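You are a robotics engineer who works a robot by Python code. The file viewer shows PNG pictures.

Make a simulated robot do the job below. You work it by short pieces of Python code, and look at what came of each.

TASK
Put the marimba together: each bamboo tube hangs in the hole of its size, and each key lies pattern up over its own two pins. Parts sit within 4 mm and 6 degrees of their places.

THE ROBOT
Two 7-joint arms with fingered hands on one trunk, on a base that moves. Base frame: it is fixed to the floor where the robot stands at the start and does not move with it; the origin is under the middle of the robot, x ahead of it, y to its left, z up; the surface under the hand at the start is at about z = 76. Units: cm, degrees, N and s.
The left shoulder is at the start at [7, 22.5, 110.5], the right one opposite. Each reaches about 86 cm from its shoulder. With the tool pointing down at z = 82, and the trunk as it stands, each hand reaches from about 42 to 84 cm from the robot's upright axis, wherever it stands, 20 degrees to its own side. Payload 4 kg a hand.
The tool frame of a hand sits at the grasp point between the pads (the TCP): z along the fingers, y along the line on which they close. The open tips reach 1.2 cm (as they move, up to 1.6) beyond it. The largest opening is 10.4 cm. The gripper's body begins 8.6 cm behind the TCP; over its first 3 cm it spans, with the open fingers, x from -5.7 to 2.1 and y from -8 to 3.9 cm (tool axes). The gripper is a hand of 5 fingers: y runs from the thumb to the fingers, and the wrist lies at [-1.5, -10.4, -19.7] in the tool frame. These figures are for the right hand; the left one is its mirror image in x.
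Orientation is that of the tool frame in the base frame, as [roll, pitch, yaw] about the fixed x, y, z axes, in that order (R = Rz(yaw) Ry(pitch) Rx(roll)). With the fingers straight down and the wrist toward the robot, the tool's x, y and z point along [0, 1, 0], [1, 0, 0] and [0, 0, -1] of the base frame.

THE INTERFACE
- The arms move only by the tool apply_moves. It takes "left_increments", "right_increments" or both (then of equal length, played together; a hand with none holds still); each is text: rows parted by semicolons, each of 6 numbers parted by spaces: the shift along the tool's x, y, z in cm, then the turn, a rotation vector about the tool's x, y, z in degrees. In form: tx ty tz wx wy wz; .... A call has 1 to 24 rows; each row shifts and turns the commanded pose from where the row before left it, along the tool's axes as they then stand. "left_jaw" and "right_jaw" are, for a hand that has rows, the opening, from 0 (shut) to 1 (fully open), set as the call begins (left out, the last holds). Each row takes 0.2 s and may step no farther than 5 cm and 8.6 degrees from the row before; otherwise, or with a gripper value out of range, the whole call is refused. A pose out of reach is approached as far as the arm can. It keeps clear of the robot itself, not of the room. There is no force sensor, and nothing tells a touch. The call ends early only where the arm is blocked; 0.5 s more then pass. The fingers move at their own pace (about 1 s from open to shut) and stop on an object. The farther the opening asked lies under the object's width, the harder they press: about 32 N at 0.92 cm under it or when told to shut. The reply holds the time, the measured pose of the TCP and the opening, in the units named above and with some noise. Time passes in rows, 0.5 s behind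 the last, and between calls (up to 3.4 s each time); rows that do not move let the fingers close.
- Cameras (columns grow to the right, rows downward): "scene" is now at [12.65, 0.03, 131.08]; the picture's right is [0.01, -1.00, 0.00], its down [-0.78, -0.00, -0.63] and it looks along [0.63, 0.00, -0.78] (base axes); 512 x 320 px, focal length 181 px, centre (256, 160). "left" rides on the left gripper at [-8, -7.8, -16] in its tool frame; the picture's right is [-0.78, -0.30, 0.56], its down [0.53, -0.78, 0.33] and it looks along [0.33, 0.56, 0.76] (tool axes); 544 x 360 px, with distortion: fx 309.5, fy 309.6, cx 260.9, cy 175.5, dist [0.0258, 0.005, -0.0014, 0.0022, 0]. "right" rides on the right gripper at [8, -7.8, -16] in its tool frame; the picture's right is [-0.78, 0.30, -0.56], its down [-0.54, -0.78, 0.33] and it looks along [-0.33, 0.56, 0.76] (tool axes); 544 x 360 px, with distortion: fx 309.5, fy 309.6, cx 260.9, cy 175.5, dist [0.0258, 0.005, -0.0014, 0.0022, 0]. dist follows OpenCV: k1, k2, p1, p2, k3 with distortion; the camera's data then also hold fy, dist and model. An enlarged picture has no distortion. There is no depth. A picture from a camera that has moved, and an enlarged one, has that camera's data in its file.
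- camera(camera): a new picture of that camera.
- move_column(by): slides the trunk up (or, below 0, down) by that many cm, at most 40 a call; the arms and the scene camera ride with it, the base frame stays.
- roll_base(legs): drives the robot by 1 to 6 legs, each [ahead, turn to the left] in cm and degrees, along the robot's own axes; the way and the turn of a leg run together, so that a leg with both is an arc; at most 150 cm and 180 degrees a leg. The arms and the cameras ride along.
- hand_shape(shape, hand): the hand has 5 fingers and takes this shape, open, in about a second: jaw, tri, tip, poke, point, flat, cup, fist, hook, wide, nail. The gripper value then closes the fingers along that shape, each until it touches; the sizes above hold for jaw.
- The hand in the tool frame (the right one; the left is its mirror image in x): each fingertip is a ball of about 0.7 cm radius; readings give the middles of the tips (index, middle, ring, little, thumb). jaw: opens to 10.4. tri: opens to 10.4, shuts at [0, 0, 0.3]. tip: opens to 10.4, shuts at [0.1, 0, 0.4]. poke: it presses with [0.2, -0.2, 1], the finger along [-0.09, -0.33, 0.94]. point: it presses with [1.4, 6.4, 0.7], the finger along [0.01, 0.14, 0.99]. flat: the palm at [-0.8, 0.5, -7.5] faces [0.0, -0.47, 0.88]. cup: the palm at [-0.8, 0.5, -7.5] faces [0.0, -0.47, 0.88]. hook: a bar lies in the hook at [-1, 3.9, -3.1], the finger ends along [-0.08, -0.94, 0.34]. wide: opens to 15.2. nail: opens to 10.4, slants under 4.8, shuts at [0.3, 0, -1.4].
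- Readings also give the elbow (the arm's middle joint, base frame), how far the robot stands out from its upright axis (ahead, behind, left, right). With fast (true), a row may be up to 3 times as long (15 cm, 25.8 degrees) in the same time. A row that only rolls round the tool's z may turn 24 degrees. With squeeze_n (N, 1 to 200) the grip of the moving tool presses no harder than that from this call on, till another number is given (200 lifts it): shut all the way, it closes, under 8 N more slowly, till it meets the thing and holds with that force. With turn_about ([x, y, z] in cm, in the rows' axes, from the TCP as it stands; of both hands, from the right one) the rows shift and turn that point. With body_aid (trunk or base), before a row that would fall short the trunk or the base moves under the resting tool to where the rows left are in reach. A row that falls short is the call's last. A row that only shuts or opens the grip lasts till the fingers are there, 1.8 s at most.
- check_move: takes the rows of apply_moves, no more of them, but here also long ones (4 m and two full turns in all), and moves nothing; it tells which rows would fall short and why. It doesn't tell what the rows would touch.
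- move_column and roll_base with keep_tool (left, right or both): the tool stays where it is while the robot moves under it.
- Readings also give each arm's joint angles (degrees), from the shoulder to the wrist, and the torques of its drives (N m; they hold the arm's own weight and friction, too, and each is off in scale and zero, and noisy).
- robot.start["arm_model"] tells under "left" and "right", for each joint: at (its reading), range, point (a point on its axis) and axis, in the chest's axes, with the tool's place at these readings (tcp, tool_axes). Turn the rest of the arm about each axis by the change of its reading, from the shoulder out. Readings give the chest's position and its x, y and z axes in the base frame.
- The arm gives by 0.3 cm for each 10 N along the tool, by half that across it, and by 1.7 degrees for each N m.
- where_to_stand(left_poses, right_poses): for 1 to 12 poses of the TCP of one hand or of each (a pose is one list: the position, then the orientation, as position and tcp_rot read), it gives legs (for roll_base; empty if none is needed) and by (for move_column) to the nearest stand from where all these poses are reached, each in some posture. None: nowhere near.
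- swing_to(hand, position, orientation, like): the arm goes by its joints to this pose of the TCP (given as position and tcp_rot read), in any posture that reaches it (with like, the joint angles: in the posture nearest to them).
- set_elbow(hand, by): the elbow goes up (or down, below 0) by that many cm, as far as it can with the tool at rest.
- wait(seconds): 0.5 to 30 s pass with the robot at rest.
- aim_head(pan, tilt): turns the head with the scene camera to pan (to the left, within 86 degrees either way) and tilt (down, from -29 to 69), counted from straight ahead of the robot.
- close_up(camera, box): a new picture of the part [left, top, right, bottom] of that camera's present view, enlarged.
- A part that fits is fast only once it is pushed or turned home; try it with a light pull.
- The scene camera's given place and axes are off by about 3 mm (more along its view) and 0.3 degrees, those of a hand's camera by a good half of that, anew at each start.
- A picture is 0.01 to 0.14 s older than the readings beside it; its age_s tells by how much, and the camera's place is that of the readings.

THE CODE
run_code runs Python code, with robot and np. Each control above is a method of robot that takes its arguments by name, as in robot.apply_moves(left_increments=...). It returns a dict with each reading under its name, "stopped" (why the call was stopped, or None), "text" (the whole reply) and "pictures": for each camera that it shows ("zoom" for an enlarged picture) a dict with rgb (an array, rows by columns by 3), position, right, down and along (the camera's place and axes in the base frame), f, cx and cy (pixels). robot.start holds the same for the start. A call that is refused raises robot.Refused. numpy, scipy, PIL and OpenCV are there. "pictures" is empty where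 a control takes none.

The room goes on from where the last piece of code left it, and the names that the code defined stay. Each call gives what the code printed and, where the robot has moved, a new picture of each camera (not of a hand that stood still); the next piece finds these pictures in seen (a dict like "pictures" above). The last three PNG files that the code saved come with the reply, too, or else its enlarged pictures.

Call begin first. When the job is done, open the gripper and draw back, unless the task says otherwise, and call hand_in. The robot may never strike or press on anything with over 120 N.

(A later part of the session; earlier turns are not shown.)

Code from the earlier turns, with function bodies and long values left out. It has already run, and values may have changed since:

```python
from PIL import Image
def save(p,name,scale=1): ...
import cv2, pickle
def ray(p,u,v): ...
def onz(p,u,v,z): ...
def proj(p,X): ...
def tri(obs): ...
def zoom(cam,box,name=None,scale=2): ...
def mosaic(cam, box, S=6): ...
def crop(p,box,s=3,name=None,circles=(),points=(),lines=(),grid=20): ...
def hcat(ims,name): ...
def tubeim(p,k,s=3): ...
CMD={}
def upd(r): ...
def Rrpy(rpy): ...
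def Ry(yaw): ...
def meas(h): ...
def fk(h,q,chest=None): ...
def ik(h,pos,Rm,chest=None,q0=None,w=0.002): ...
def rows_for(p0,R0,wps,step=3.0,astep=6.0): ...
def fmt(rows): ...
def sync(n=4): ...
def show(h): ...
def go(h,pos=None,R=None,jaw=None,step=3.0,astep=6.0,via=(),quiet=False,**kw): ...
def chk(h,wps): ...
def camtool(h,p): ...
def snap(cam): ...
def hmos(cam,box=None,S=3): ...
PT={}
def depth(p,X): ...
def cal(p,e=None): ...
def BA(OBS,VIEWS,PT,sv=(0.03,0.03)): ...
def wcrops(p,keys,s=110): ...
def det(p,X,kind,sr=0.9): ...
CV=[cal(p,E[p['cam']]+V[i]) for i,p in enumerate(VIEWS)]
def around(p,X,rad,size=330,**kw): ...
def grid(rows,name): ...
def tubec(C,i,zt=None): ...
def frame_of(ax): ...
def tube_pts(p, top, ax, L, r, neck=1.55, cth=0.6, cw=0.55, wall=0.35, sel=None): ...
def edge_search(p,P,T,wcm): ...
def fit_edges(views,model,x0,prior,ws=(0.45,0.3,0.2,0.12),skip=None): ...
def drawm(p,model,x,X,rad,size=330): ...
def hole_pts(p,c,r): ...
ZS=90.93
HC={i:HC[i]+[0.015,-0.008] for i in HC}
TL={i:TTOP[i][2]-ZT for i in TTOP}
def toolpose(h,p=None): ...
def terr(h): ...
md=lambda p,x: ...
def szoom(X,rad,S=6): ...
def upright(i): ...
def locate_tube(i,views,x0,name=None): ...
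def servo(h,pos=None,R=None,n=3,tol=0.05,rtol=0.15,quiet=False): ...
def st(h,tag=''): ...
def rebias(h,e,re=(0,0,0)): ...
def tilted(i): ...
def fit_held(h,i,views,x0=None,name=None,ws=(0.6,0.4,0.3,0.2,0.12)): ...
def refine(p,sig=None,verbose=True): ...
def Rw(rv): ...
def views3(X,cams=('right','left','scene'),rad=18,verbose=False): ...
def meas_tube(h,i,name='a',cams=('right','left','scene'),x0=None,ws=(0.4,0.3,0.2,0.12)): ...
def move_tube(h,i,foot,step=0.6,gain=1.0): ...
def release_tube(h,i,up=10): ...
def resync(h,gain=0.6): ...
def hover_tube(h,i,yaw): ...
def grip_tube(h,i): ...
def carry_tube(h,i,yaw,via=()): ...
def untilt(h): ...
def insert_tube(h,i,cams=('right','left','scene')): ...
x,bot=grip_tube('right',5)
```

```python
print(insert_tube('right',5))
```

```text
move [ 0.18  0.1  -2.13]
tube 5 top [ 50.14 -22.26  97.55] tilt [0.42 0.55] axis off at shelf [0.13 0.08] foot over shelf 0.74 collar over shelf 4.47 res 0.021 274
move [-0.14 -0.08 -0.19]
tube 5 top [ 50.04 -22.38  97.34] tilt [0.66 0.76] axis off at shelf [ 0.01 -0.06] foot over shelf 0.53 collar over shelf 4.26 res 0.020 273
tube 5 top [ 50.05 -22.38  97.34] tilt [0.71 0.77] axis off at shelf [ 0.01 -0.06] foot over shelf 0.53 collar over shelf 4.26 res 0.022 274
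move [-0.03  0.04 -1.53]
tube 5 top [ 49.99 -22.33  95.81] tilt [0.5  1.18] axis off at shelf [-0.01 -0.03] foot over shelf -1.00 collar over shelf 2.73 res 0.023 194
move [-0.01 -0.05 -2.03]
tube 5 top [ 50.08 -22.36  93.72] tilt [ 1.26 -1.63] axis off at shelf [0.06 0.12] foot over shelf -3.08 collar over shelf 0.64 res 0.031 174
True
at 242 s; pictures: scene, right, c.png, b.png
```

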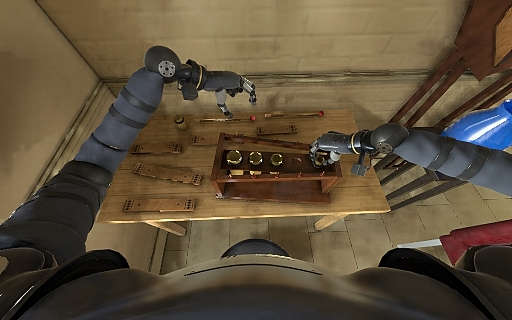

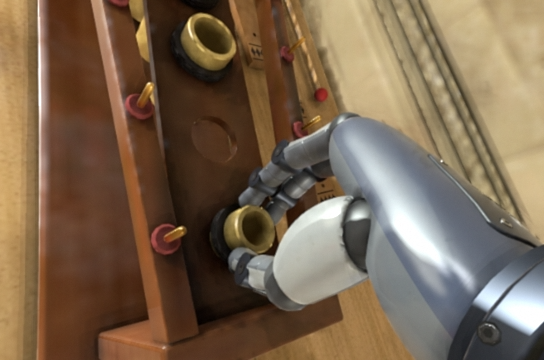

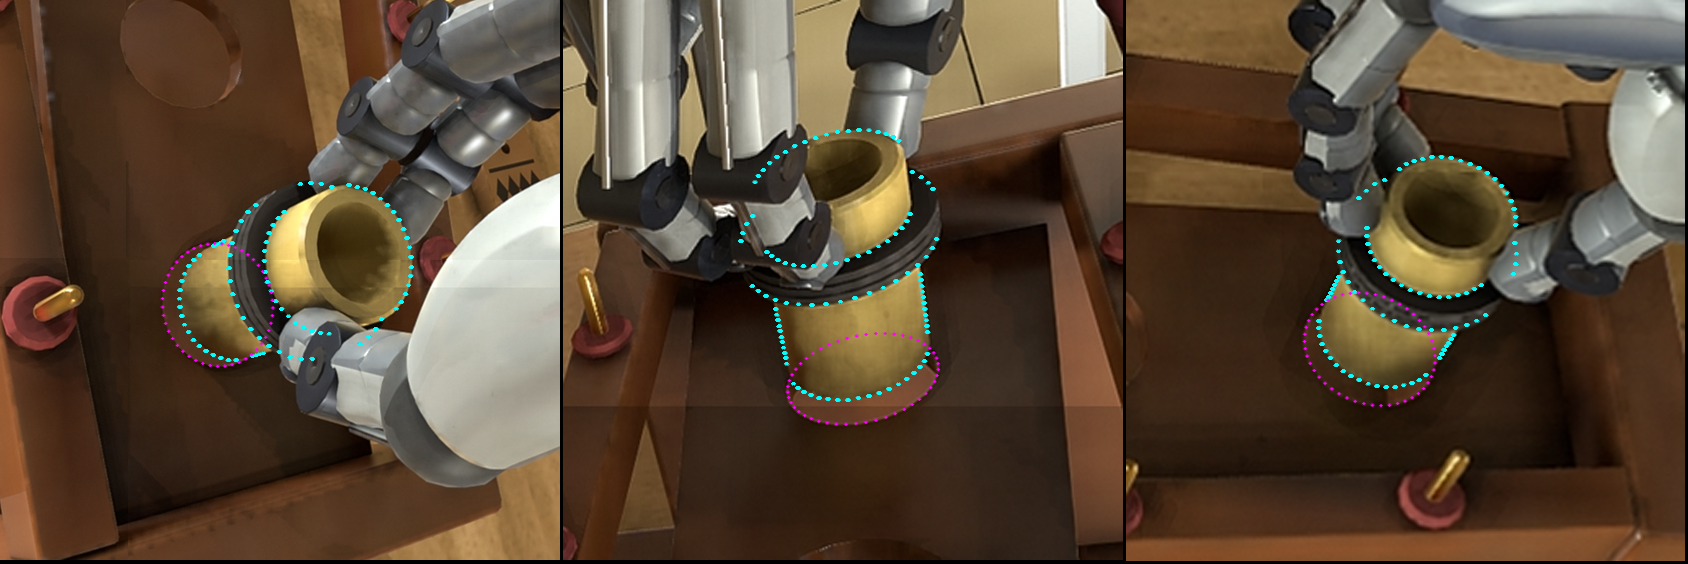

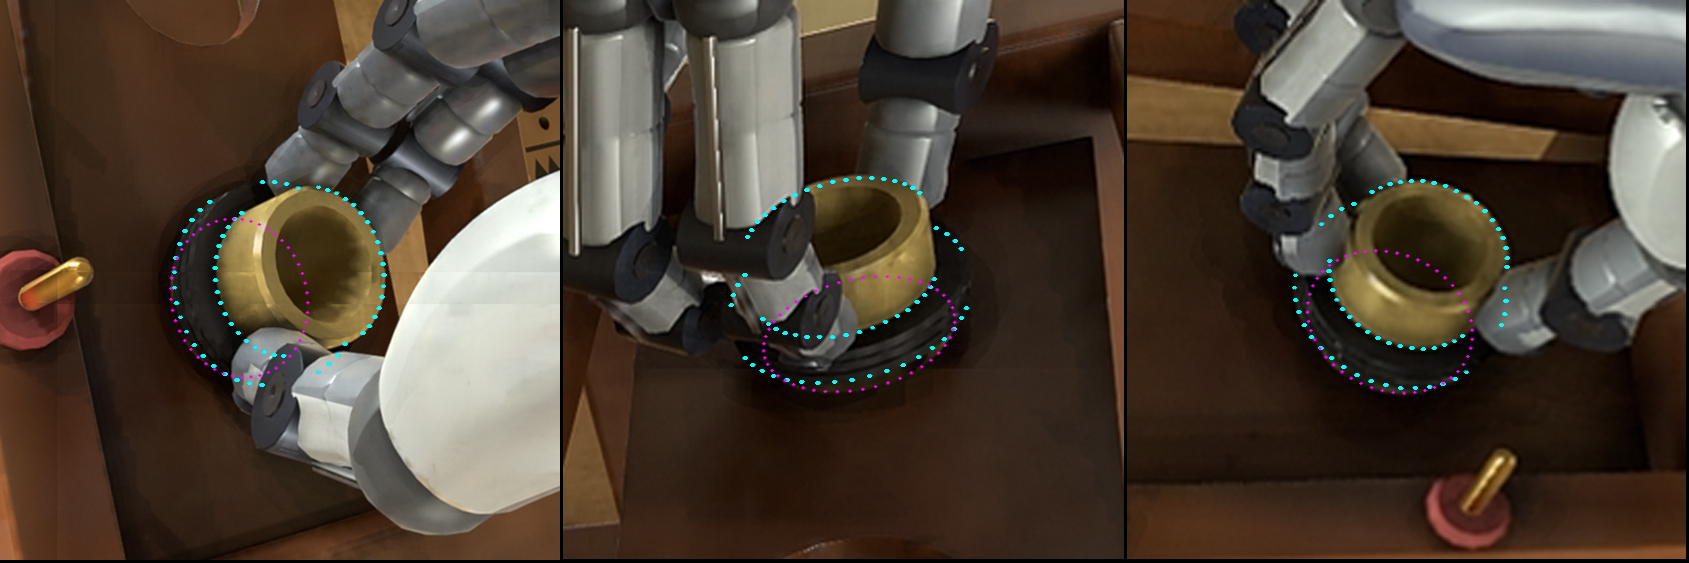

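```python
release_tube('right',5);Image.open('a.png').save('c.png')
go('right',[58,-36,109],Rw([15,0,0])@Ry(150))
go('left',[66,25,108],70);go('left',[79.3,36.4,98],100)
chk('left',[([79.3,36.4,83.1],100)])
x=hover_tube('left',4,100)
```

```text
move [-0.12 -0.04 -0.64]
right at [ 49.96 -22.38  92.95] err [0.11 0.05 0.16] rerr [-0.11  0.25  0.01] gap 3.9 elbow [24.05, -53.57, 121.43] q [57.0, 72.5, -82.5, 121.0, 68.7, -36.8, -1.7] chz 127.53
[[0.95, 2.57, 0.39], [-0.86, 2.65, 0.37], [-2.49, -0.69, -5.76], [-3.76, -0.8, -6.42], [-0.06, -2.8, 0.39]]
right at [ 49.93 -22.29 102.92] err [0.08 0.14 0.13] rerr [-0.11  0.25  0.01] gap 3.9 elbow [23.09, -54.16, 124.01] q [66.2, 76.3, -74.3, 127.5, 81.1, -49.4, -1.9] chz 127.53
seated: off [-0.06 -0.04] top 93.14811387036366 tilt [-0.5  -0.52]
right at [ 57.98 -35.8  108.92] err [-0.02  0.2  -0.08] rerr [ 0.01 -0.05  0.04] gap 3.87 elbow [23.62, -54.18, 124.62] q [68.8, 75.9, -67.5, 87.5, 129.7, -66.1, -56.4] chz 127.58
left at [ 65.8   25.16 107.95] err [-0.2   0.16 -0.05] rerr [ 0.16  0.15 -0.1 ] gap 6.17 elbow [33.44, 45.67, 114.19] q [51.6, 46.6, -35.8, 102.3, 57.0, -81.7, 16.0] chz 127.58
left at [78.96 36.41 97.88] err [-0.34  0.01 -0.12] rerr [0.  0.  0.1] gap 6.17 elbow [37.95, 40.28, 113.27] q [55.9, 34.6, -38.4, 61.9, 37.3, -65.8, 22.5] chz 127.58
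every row is in reach
left fingertips at the last pose, as now bent (base frame): [[83.1, 36.3, 82.6], [82.8, 38.1, 82.6], [78.1, 38.8, 88.5], [77.8, 39.9, 89.1], [75.3, 35.8, 82.7]]
left at [79.19 36.61 87.37] err [-0.14  0.2  -0.13] rerr [-0.02  0.1   0.  ] gap 5.67 elbow [37.84, 37.11, 110.28] q [51.0, 29.1, -38.9, 48.1, 35.2, -51.0, 19.2] chz 127.58
  resync left [-0.13  0.27 -0.08] [ 0.04 -0.03  0.11]
tube 4 [79.29 36.39 83.56] res 0.020 192
moved by [-0.04 -0.02  0.06]
hand-only fit [79.33 36.45 83.4 ] hand err by sight [-0.05  0.02  0.05]
at 257 s; pictures: scene, right, left, c.png, a.png
```

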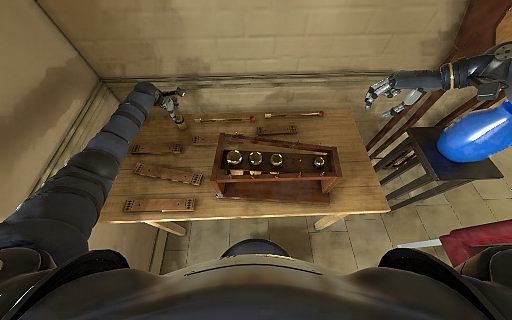

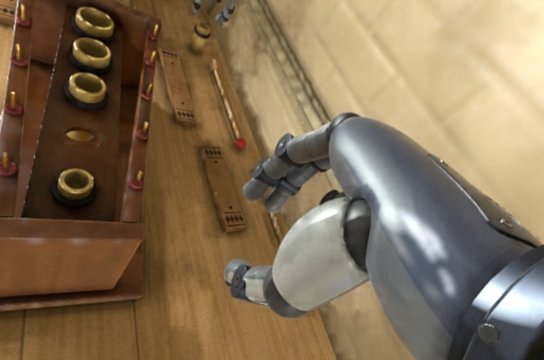

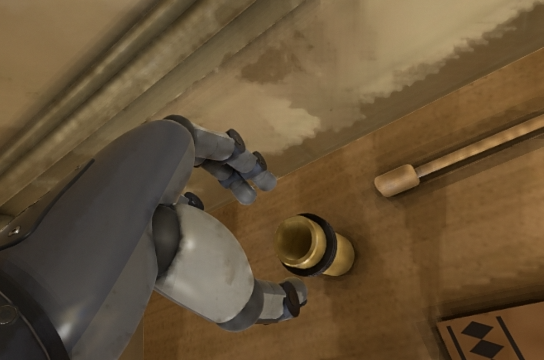

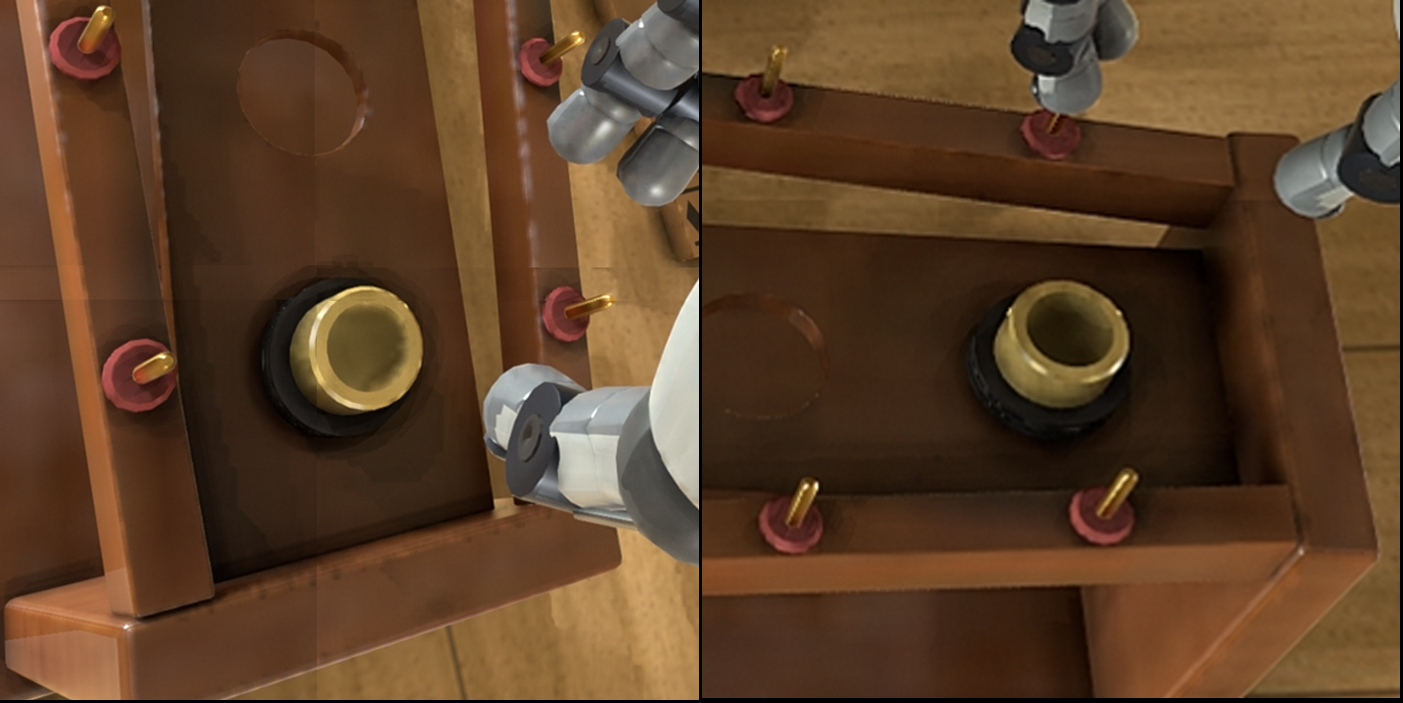

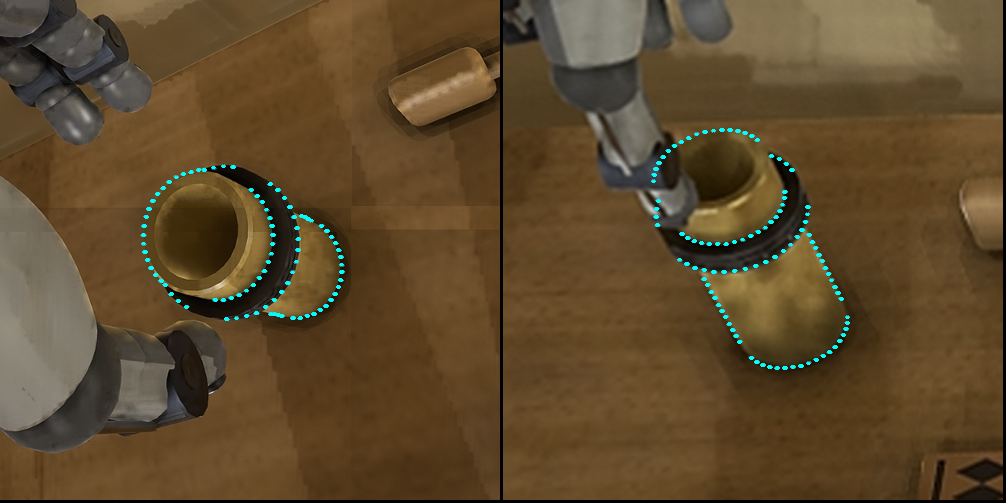

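```python
x,bot=grip_tube('left',4)
assert bot[2]>77.5
carry_tube('left',4,42)
meas_tube('left',4,x0=np.r_[CMD['left'][0]+[-0.1,0.1,0.3],0,0],ws=(0.6,0.4,0.3,0.2,0.12));
```

```text
left at [79.43 36.37 83.24] err [-0.   -0.02 -0.01] rerr [0.  0.  0.1] gap 5.71 elbow [38.59, 35.39, 109.67] q [50.9, 25.3, -39.0, 39.2, 34.9, -44.2, 16.7] chz 127.58
left at [79.42 36.28 85.41] err [-0.01 -0.11  0.16] rerr [0.  0.  0.1] gap 2.65 elbow [37.98, 36.37, 109.86] q [50.8, 27.0, -38.7, 43.8, 34.4, -47.8, 18.2] chz 127.58
[[-0.88, 1.91, 0.4], [0.91, 2.06, 0.35], [2.53, -0.59, -6.47], [3.72, -0.59, -7.02], [-0.02, -2.27, 0.31]]
tube 4 top [79.3  36.38 85.54] tilt deg [ 0.48 -0.97] bottom [79.24 36.51 78.05] res 0.020 188
left at [ 50.51 -15.11 106.26] err [ 0.06 -0.11 -0.24] rerr [ 0.07 -0.07 -0.  ] gap 2.7 elbow [42.38, 20.86, 111.09] q [58.0, 0.0, -62.6, 105.4, 38.0, -91.4, 34.4] chz 127.55
left at [ 50.51 -15.14 101.  ] err [ 0.06 -0.14  0.07] rerr [-0.14  0.01  0.1 ] gap 2.7 elbow [40.63, 21.81, 108.28] q [52.7, 2.3, -66.4, 104.1, 33.5, -85.1, 33.5] chz 127.6
tube 4 top [ 50.53 -15.18 101.16] tilt [-0.24 -1.26] axis off at shelf [0.13 0.04] foot over shelf 2.74 collar over shelf 8.08 res 0.019 267
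at 271 s; pictures: scene, left, b.png, a.png
```

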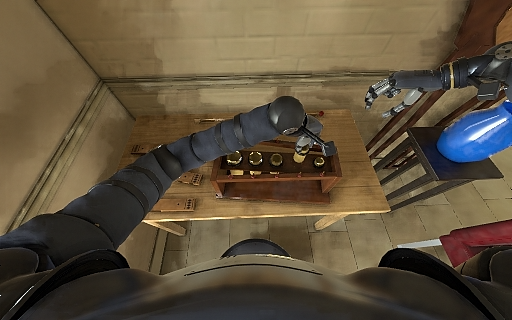

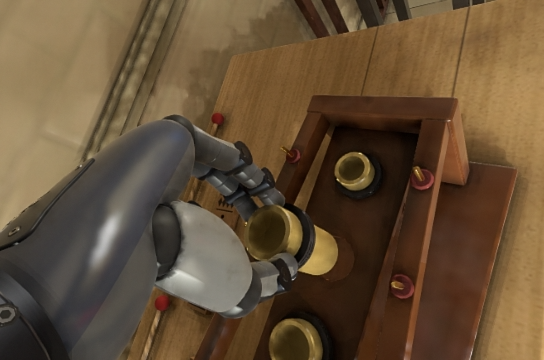

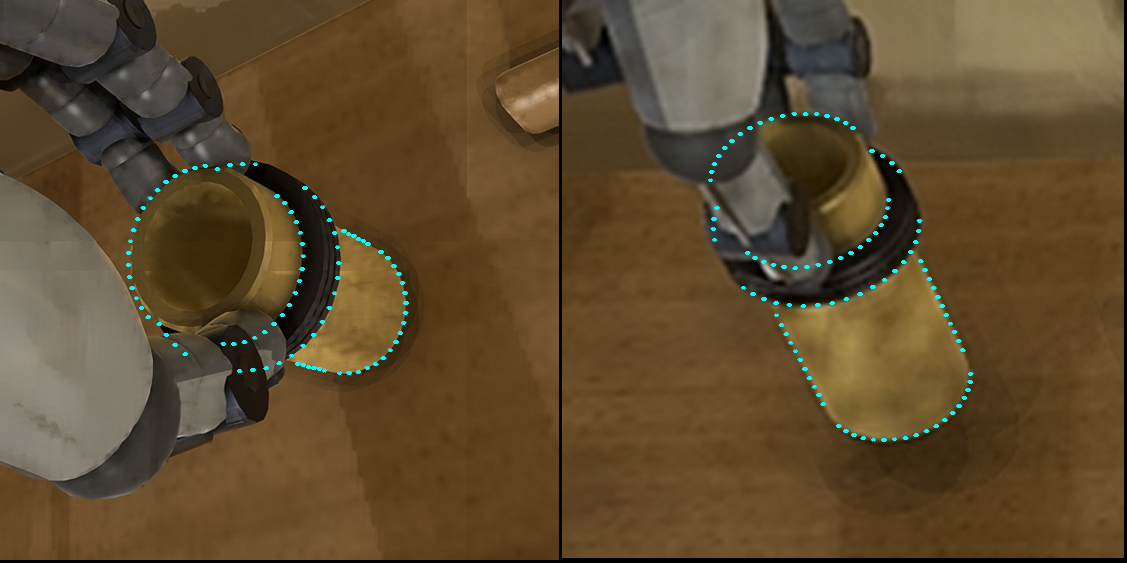

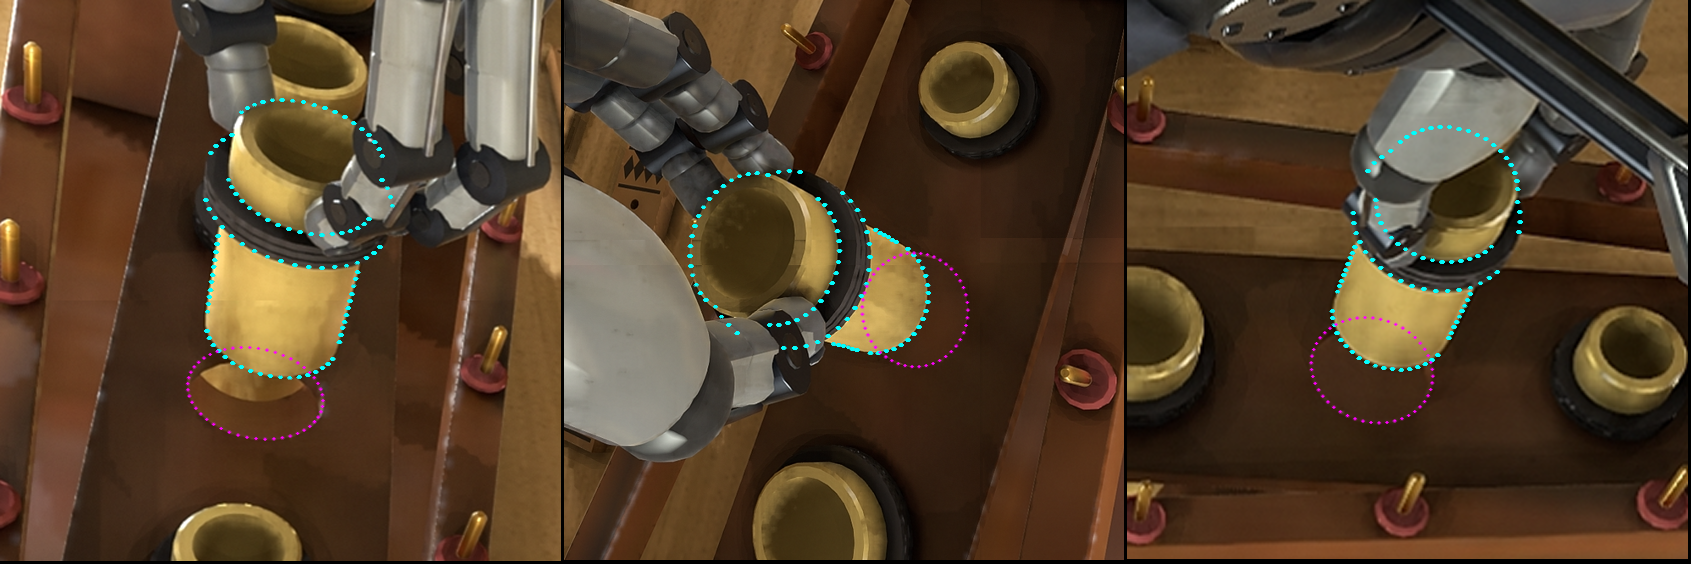

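```python
print(insert_tube('left',4));show('left')
```

```text
move [-0.09  0.18 -2.03]
tube 4 top [ 50.35 -14.9   99.03] tilt [-0.29  0.48] axis off at shelf [-0.06  0.03] foot over shelf 0.60 collar over shelf 5.95 res 0.022 260
tube 4 top [ 50.33 -14.92  99.05] tilt [-0.38  0.48] axis off at shelf [-0.06  0.01] foot over shelf 0.62 collar over shelf 5.97 res 0.022 263
move [ 0.07 -0.03 -1.62]
tube 4 top [ 50.4  -15.02  97.28] tilt [0.41 0.56] axis off at shelf [-0.09 -0.08] foot over shelf -1.15 collar over shelf 4.20 res 0.021 187
move [ 0.04  0.03 -3.5 ]
tube 4 top [ 50.52 -15.02  93.82] tilt [ 1.99 -1.64] axis off at shelf [-0.03  0.06] foot over shelf -4.61 collar over shelf 0.74 res 0.032 165
True
left pos [50.4, -14.95, 93.69] rot [179.3, 1.2, 42.0] gap 2.61 elbow [37.97, 23.53, 105.0] q [45.8, 5.0, -70.1, 100.3, 28.2, -75.2, 32.0] chest [6.92, -0.02, 127.6]
at 278 s; pictures: scene, left, c.png, b.png
```

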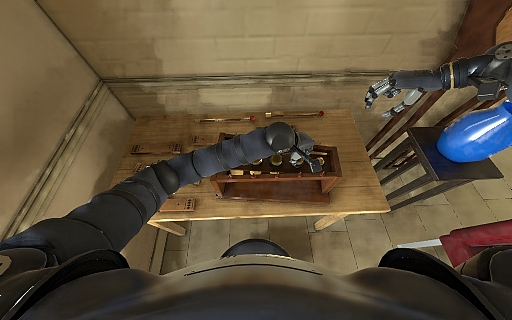

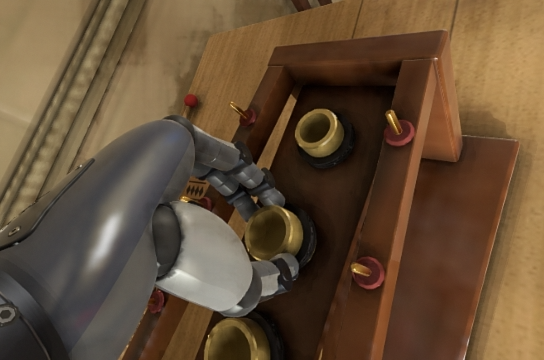

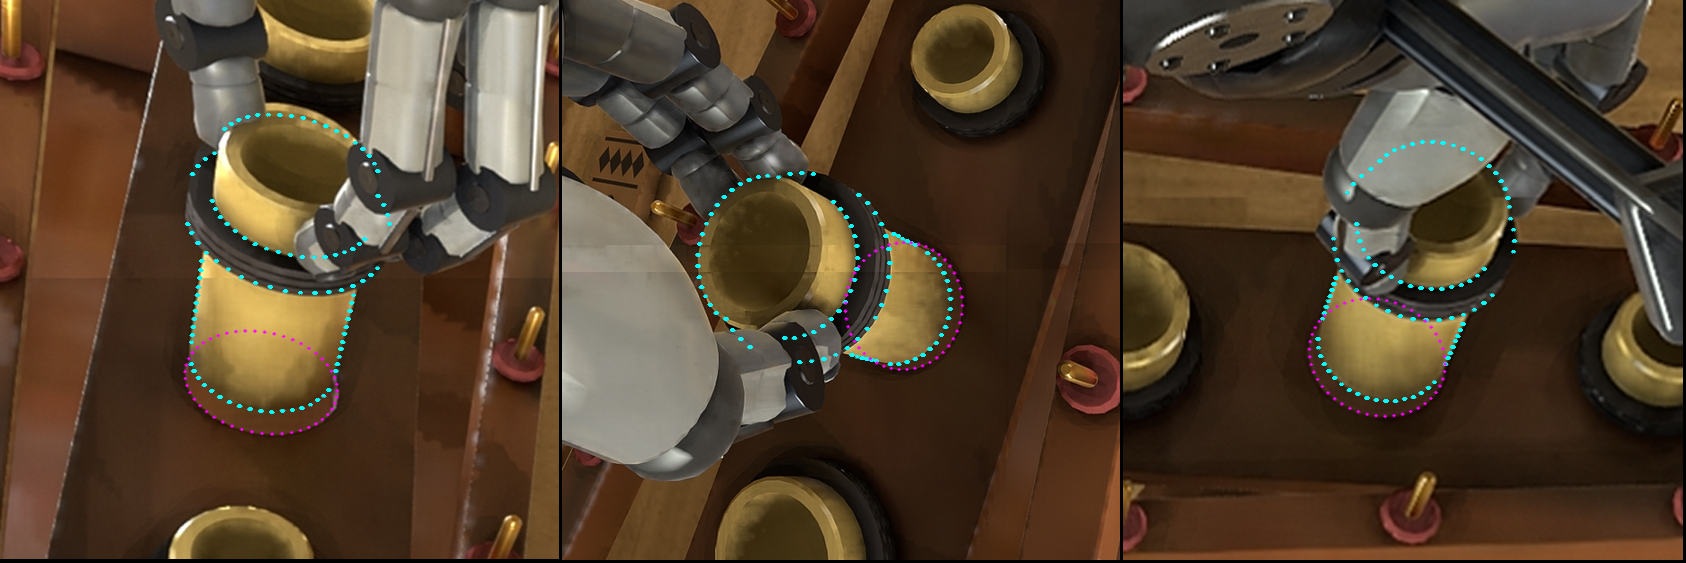

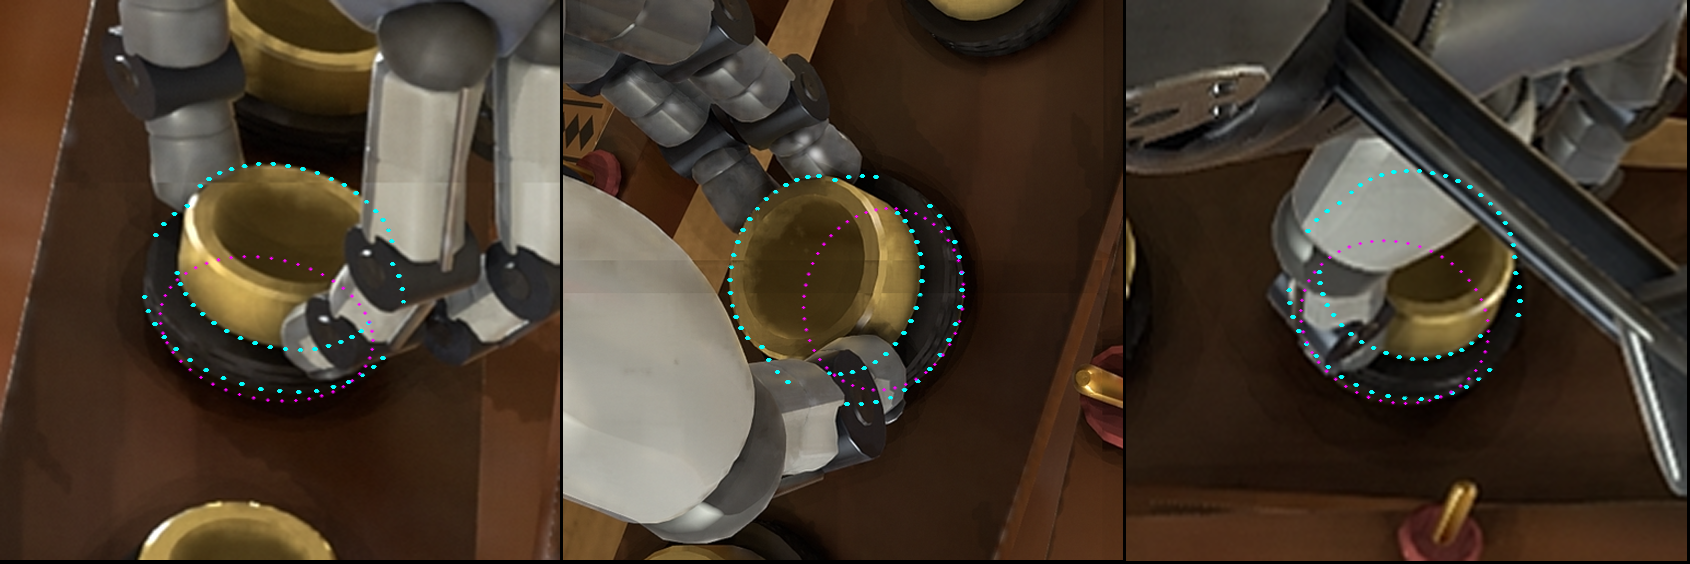

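```python
release_tube('left',4)
go('left',[54,10,108],50);go('left',[56,34,104],80)
upd(robot.wait(seconds=1))
M4=cal(hmos('scene',[95,105,395,225],6));save(M4,'m4.png')
for k,X in PT.items():
    d=det(M4,X,k[0]);print(k,None if d is None else (d[0]-proj(M4,X)[0]).round(1),end='; ')
pr=refine(cal(hmos('right')));save(pr,'b.png')
for i in range(1,6):
    x,e,n=fit_edges([M4,pr],tilted(i),np.r_[HC[i],ZS+2.15,0,0],np.array([1,1,1,.02,.02]),ws=(0.3,0.2,0.12),skip=lambda iv,p,P,K:P[:,2]<ZS+0.05)
    print(i,'seated: off',x[:2]-HC[i],'top %.2f'%x[2],'tilt',np.degrees(x[3:]))
```

```text
move [-0.07  0.03 -0.74]
left at [ 50.33 -14.84  92.9 ] err [-0.07 -0.06 -0.14] rerr [-0.06  0.18  0.01] gap 4.42 elbow [38.01, 23.28, 104.89] q [45.2, 5.1, -70.5, 99.9, 27.5, -74.3, 31.9] chz 127.6
[[-0.87, 2.9, 0.35], [0.89, 2.87, 0.37], [2.5, -0.57, -5.73], [3.68, -0.83, -6.3], [-0.02, -2.97, 0.34]]
left at [ 50.33 -14.8  102.95] err [-0.07 -0.02 -0.09] rerr [-0.06  0.18  0.01] gap 4.43 elbow [40.92, 21.96, 108.81] q [53.8, 2.2, -64.3, 105.6, 35.4, -87.0, 33.8] chz 127.55
seated: off [-0.05  0.03] top 93.13896776097788 tilt [-0.1   0.26]
left at [ 54.     9.84 107.95] err [ 0.   -0.16 -0.05] rerr [-0.08  0.06  0.2 ] gap 4.43 elbow [35.92, 41.83, 111.69] q [50.7, 38.2, -42.7, 124.4, 56.7, -88.7, 24.1] chz 127.48
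left at [ 55.97  33.98 103.92] err [-0.03 -0.02 -0.08] rerr [-0.21 -0.06 -0.3 ] gap 4.43 elbow [20.07, 53.72, 118.91] q [24.6, 73.1, -23.1, 120.3, 61.3, -66.4, 28.1] chz 127.48
wf1 [0.3 0.3]; wb1 [-0.1  0.1]; wf2 [0.  0.1]; wb2 [-0.3  0.1]; wf3 [0.1 0. ]; wb3 [ 0.1 -0. ]; wf4 [-0.3  0.1]; wb4 [ 0.5 -0.1]; wf5 [0.  0.1]; wb5 [ 0.2 -0.3]; kA1 [-0.1  0.1]; kA2 [-0.3  0.1]; kB1 [ 0.1 -0.1]; kB2 [ 0.1 -0.2]; kC1 [-0.2  0.1]; kC2 [-0.  -0.2]; kD1 [ 0.2 -0.1]; kD2 None; kE1 [-0.1 -0. ]; kE2 [ 0.2 -0.3];   refine right ['wb1', 'wf3', 'wb3', 'wf4', 'wb4', 'wb5', 'kD1', 'kD2', 'kE1', 'kE2'] [ 0.05  0.04  0.    0.02 -0.09 -0.07] rms 0.19
1 seated: off [-0.04  0.11] top 93.16 tilt [-0.49 -1.28]
2 seated: off [ 0.01 -0.08] top 93.17 tilt [-0.64 -1.23]
3 seated: off [-0.03  0.  ] top 93.16 tilt [-0.07 -0.96]
4 seated: off [-0.05  0.01] top 93.13 tilt [-0.32 -1.24]
5 seated: off [-0.07 -0.03] top 93.14 tilt [-1.22  0.34]
at 289 s; pictures: scene, left, a.png, m4.png, b.png
```

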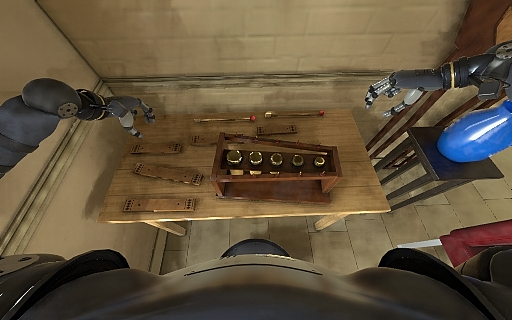

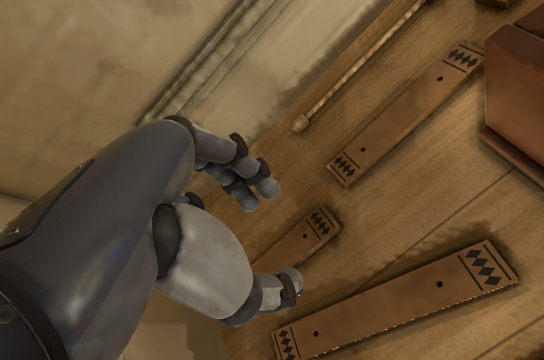

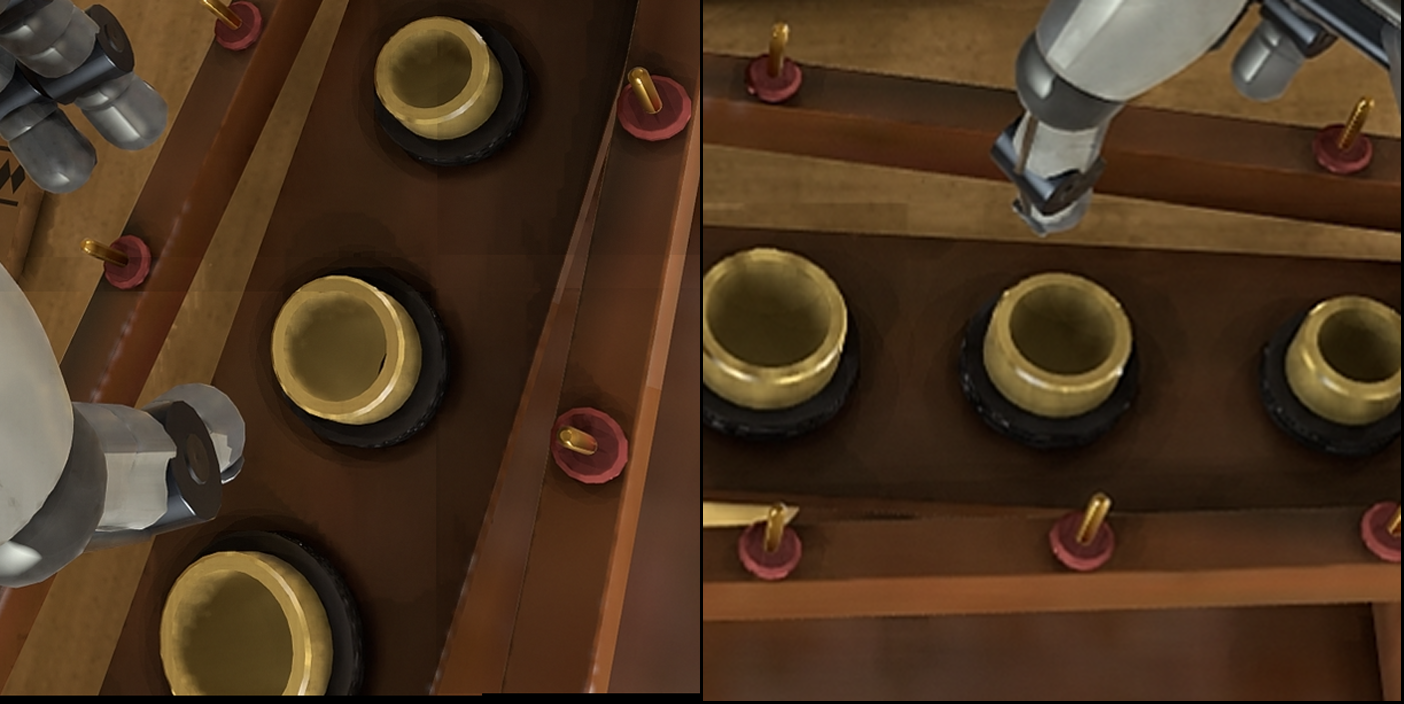

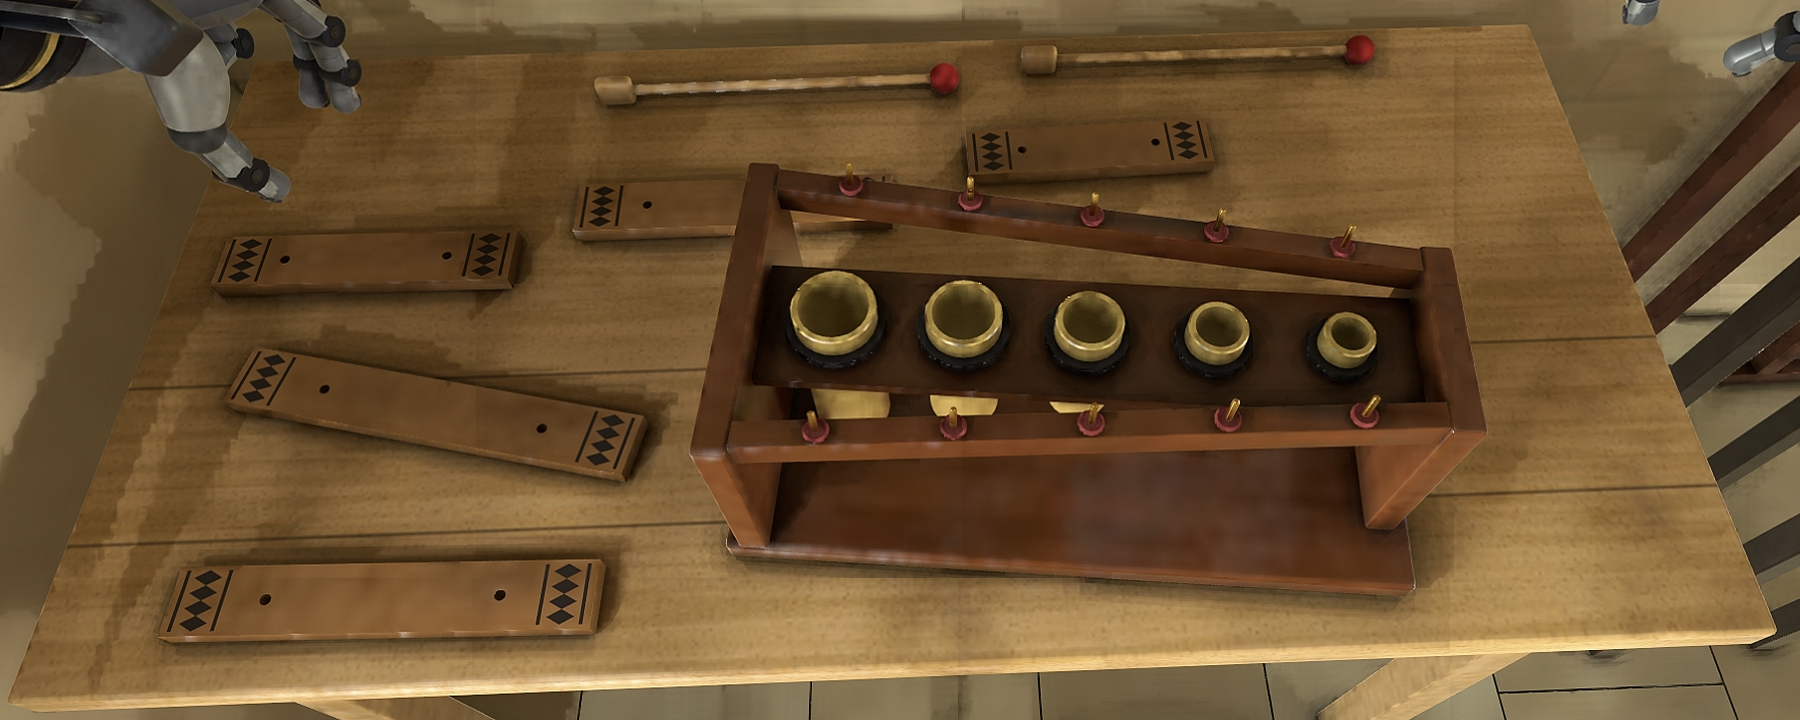

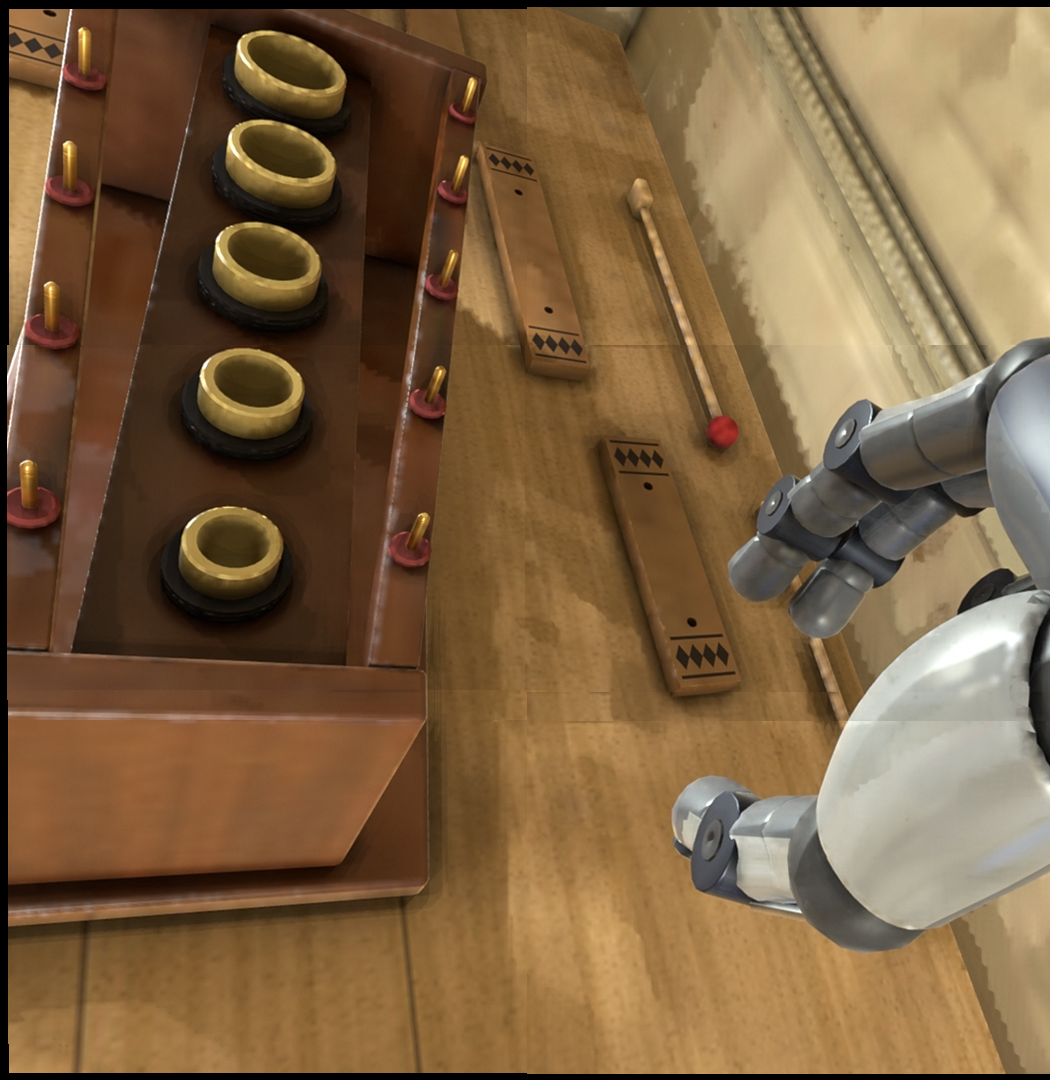

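```python
ZK=77.33
KEY={1:'B',2:'A',3:'D',4:'C',5:'E'}
KS={i:float(np.linalg.norm((PT['wf%d'%i]-PT['wb%d'%i])[:2])) for i in KEY}
def keypose0(i):
    a,b=PT['k%s1'%KEY[i]],PT['k%s2'%KEY[i]];c=(a+b)/2;d=a-b
    return np.array([c[0],c[1],ZK,0,0,np.degrees(np.arctan2(d[1],d[0]))])
KP={i:keypose0(i) for i in KEY}
def ortho(p,x,L=15,W=3.5,s=50,z=0):
    Rm=Rrpy(x[3:6]);u,v=np.meshgrid(np.arange(-L,L,1/s),np.arange(W,-W,-1/s))
    X=x[:3]+u[...,None]*Rm[:,0]+v[...,None]*Rm[:,1]+z*Rm[:,2]
    q=proj(p,X.reshape(-1,3)).reshape(u.shape+(2,)).astype(np.float32)
    im=cv2.remap(np.ascontiguousarray(p['rgb']),q[...,0],q[...,1],cv2.INTER_CUBIC)
    for a in range(-int(L),int(L)+1):
        cv2.line(im,(int((a+L)*s),0),(int((a+L)*s),10),(255,255,255));cv2.putText(im,str(a),(int((a+L)*s)-6,24),0,0.4,(255,255,255))
    for a in range(-int(W),int(W)+1):
        cv2.line(im,(0,int((W-a)*s)),(10,int((W-a)*s)),(255,255,255))
    return im
pl=refine(cal(hmos('left')))
grid([[ortho(pl,KP[1])],[ortho(M4,KP[2])],[ortho(CV[8],KP[3])]],'a')
grid([[ortho(M4,KP[4])],[ortho(CV[2],KP[5])]],'b')
print(KP,KS)
```

```text
refine left ['kB1', 'kB2', 'kC2', 'kD1', 'kD2'] [-0.09 -0.07  0.06  0.08 -0.1   0.01] rms 0.46
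{1: array([53.07, 37.73, 77.33,  0.  ,  0.  , 78.9 ]), 2: array([39.45, 37.64, 77.33,  0.  ,  0.  , 90.85]), 3: array([71.35, 18.06, 77.33,  0.  ,  0.  , 92.39]), 4: array([66.12, 46.03, 77.33,  0.  ,  0.  , 91.27]), 5: array([ 76.95, -10.57,  77.33,   0.  ,   0.  ,  93.88])} {1: 16.595174962262714, 2: 15.192333449801925, 3: 13.820796241935213, 4: 12.44002816971245, 5: 11.049506667933727}
at 289 s; pictures: a.png, b.png
```

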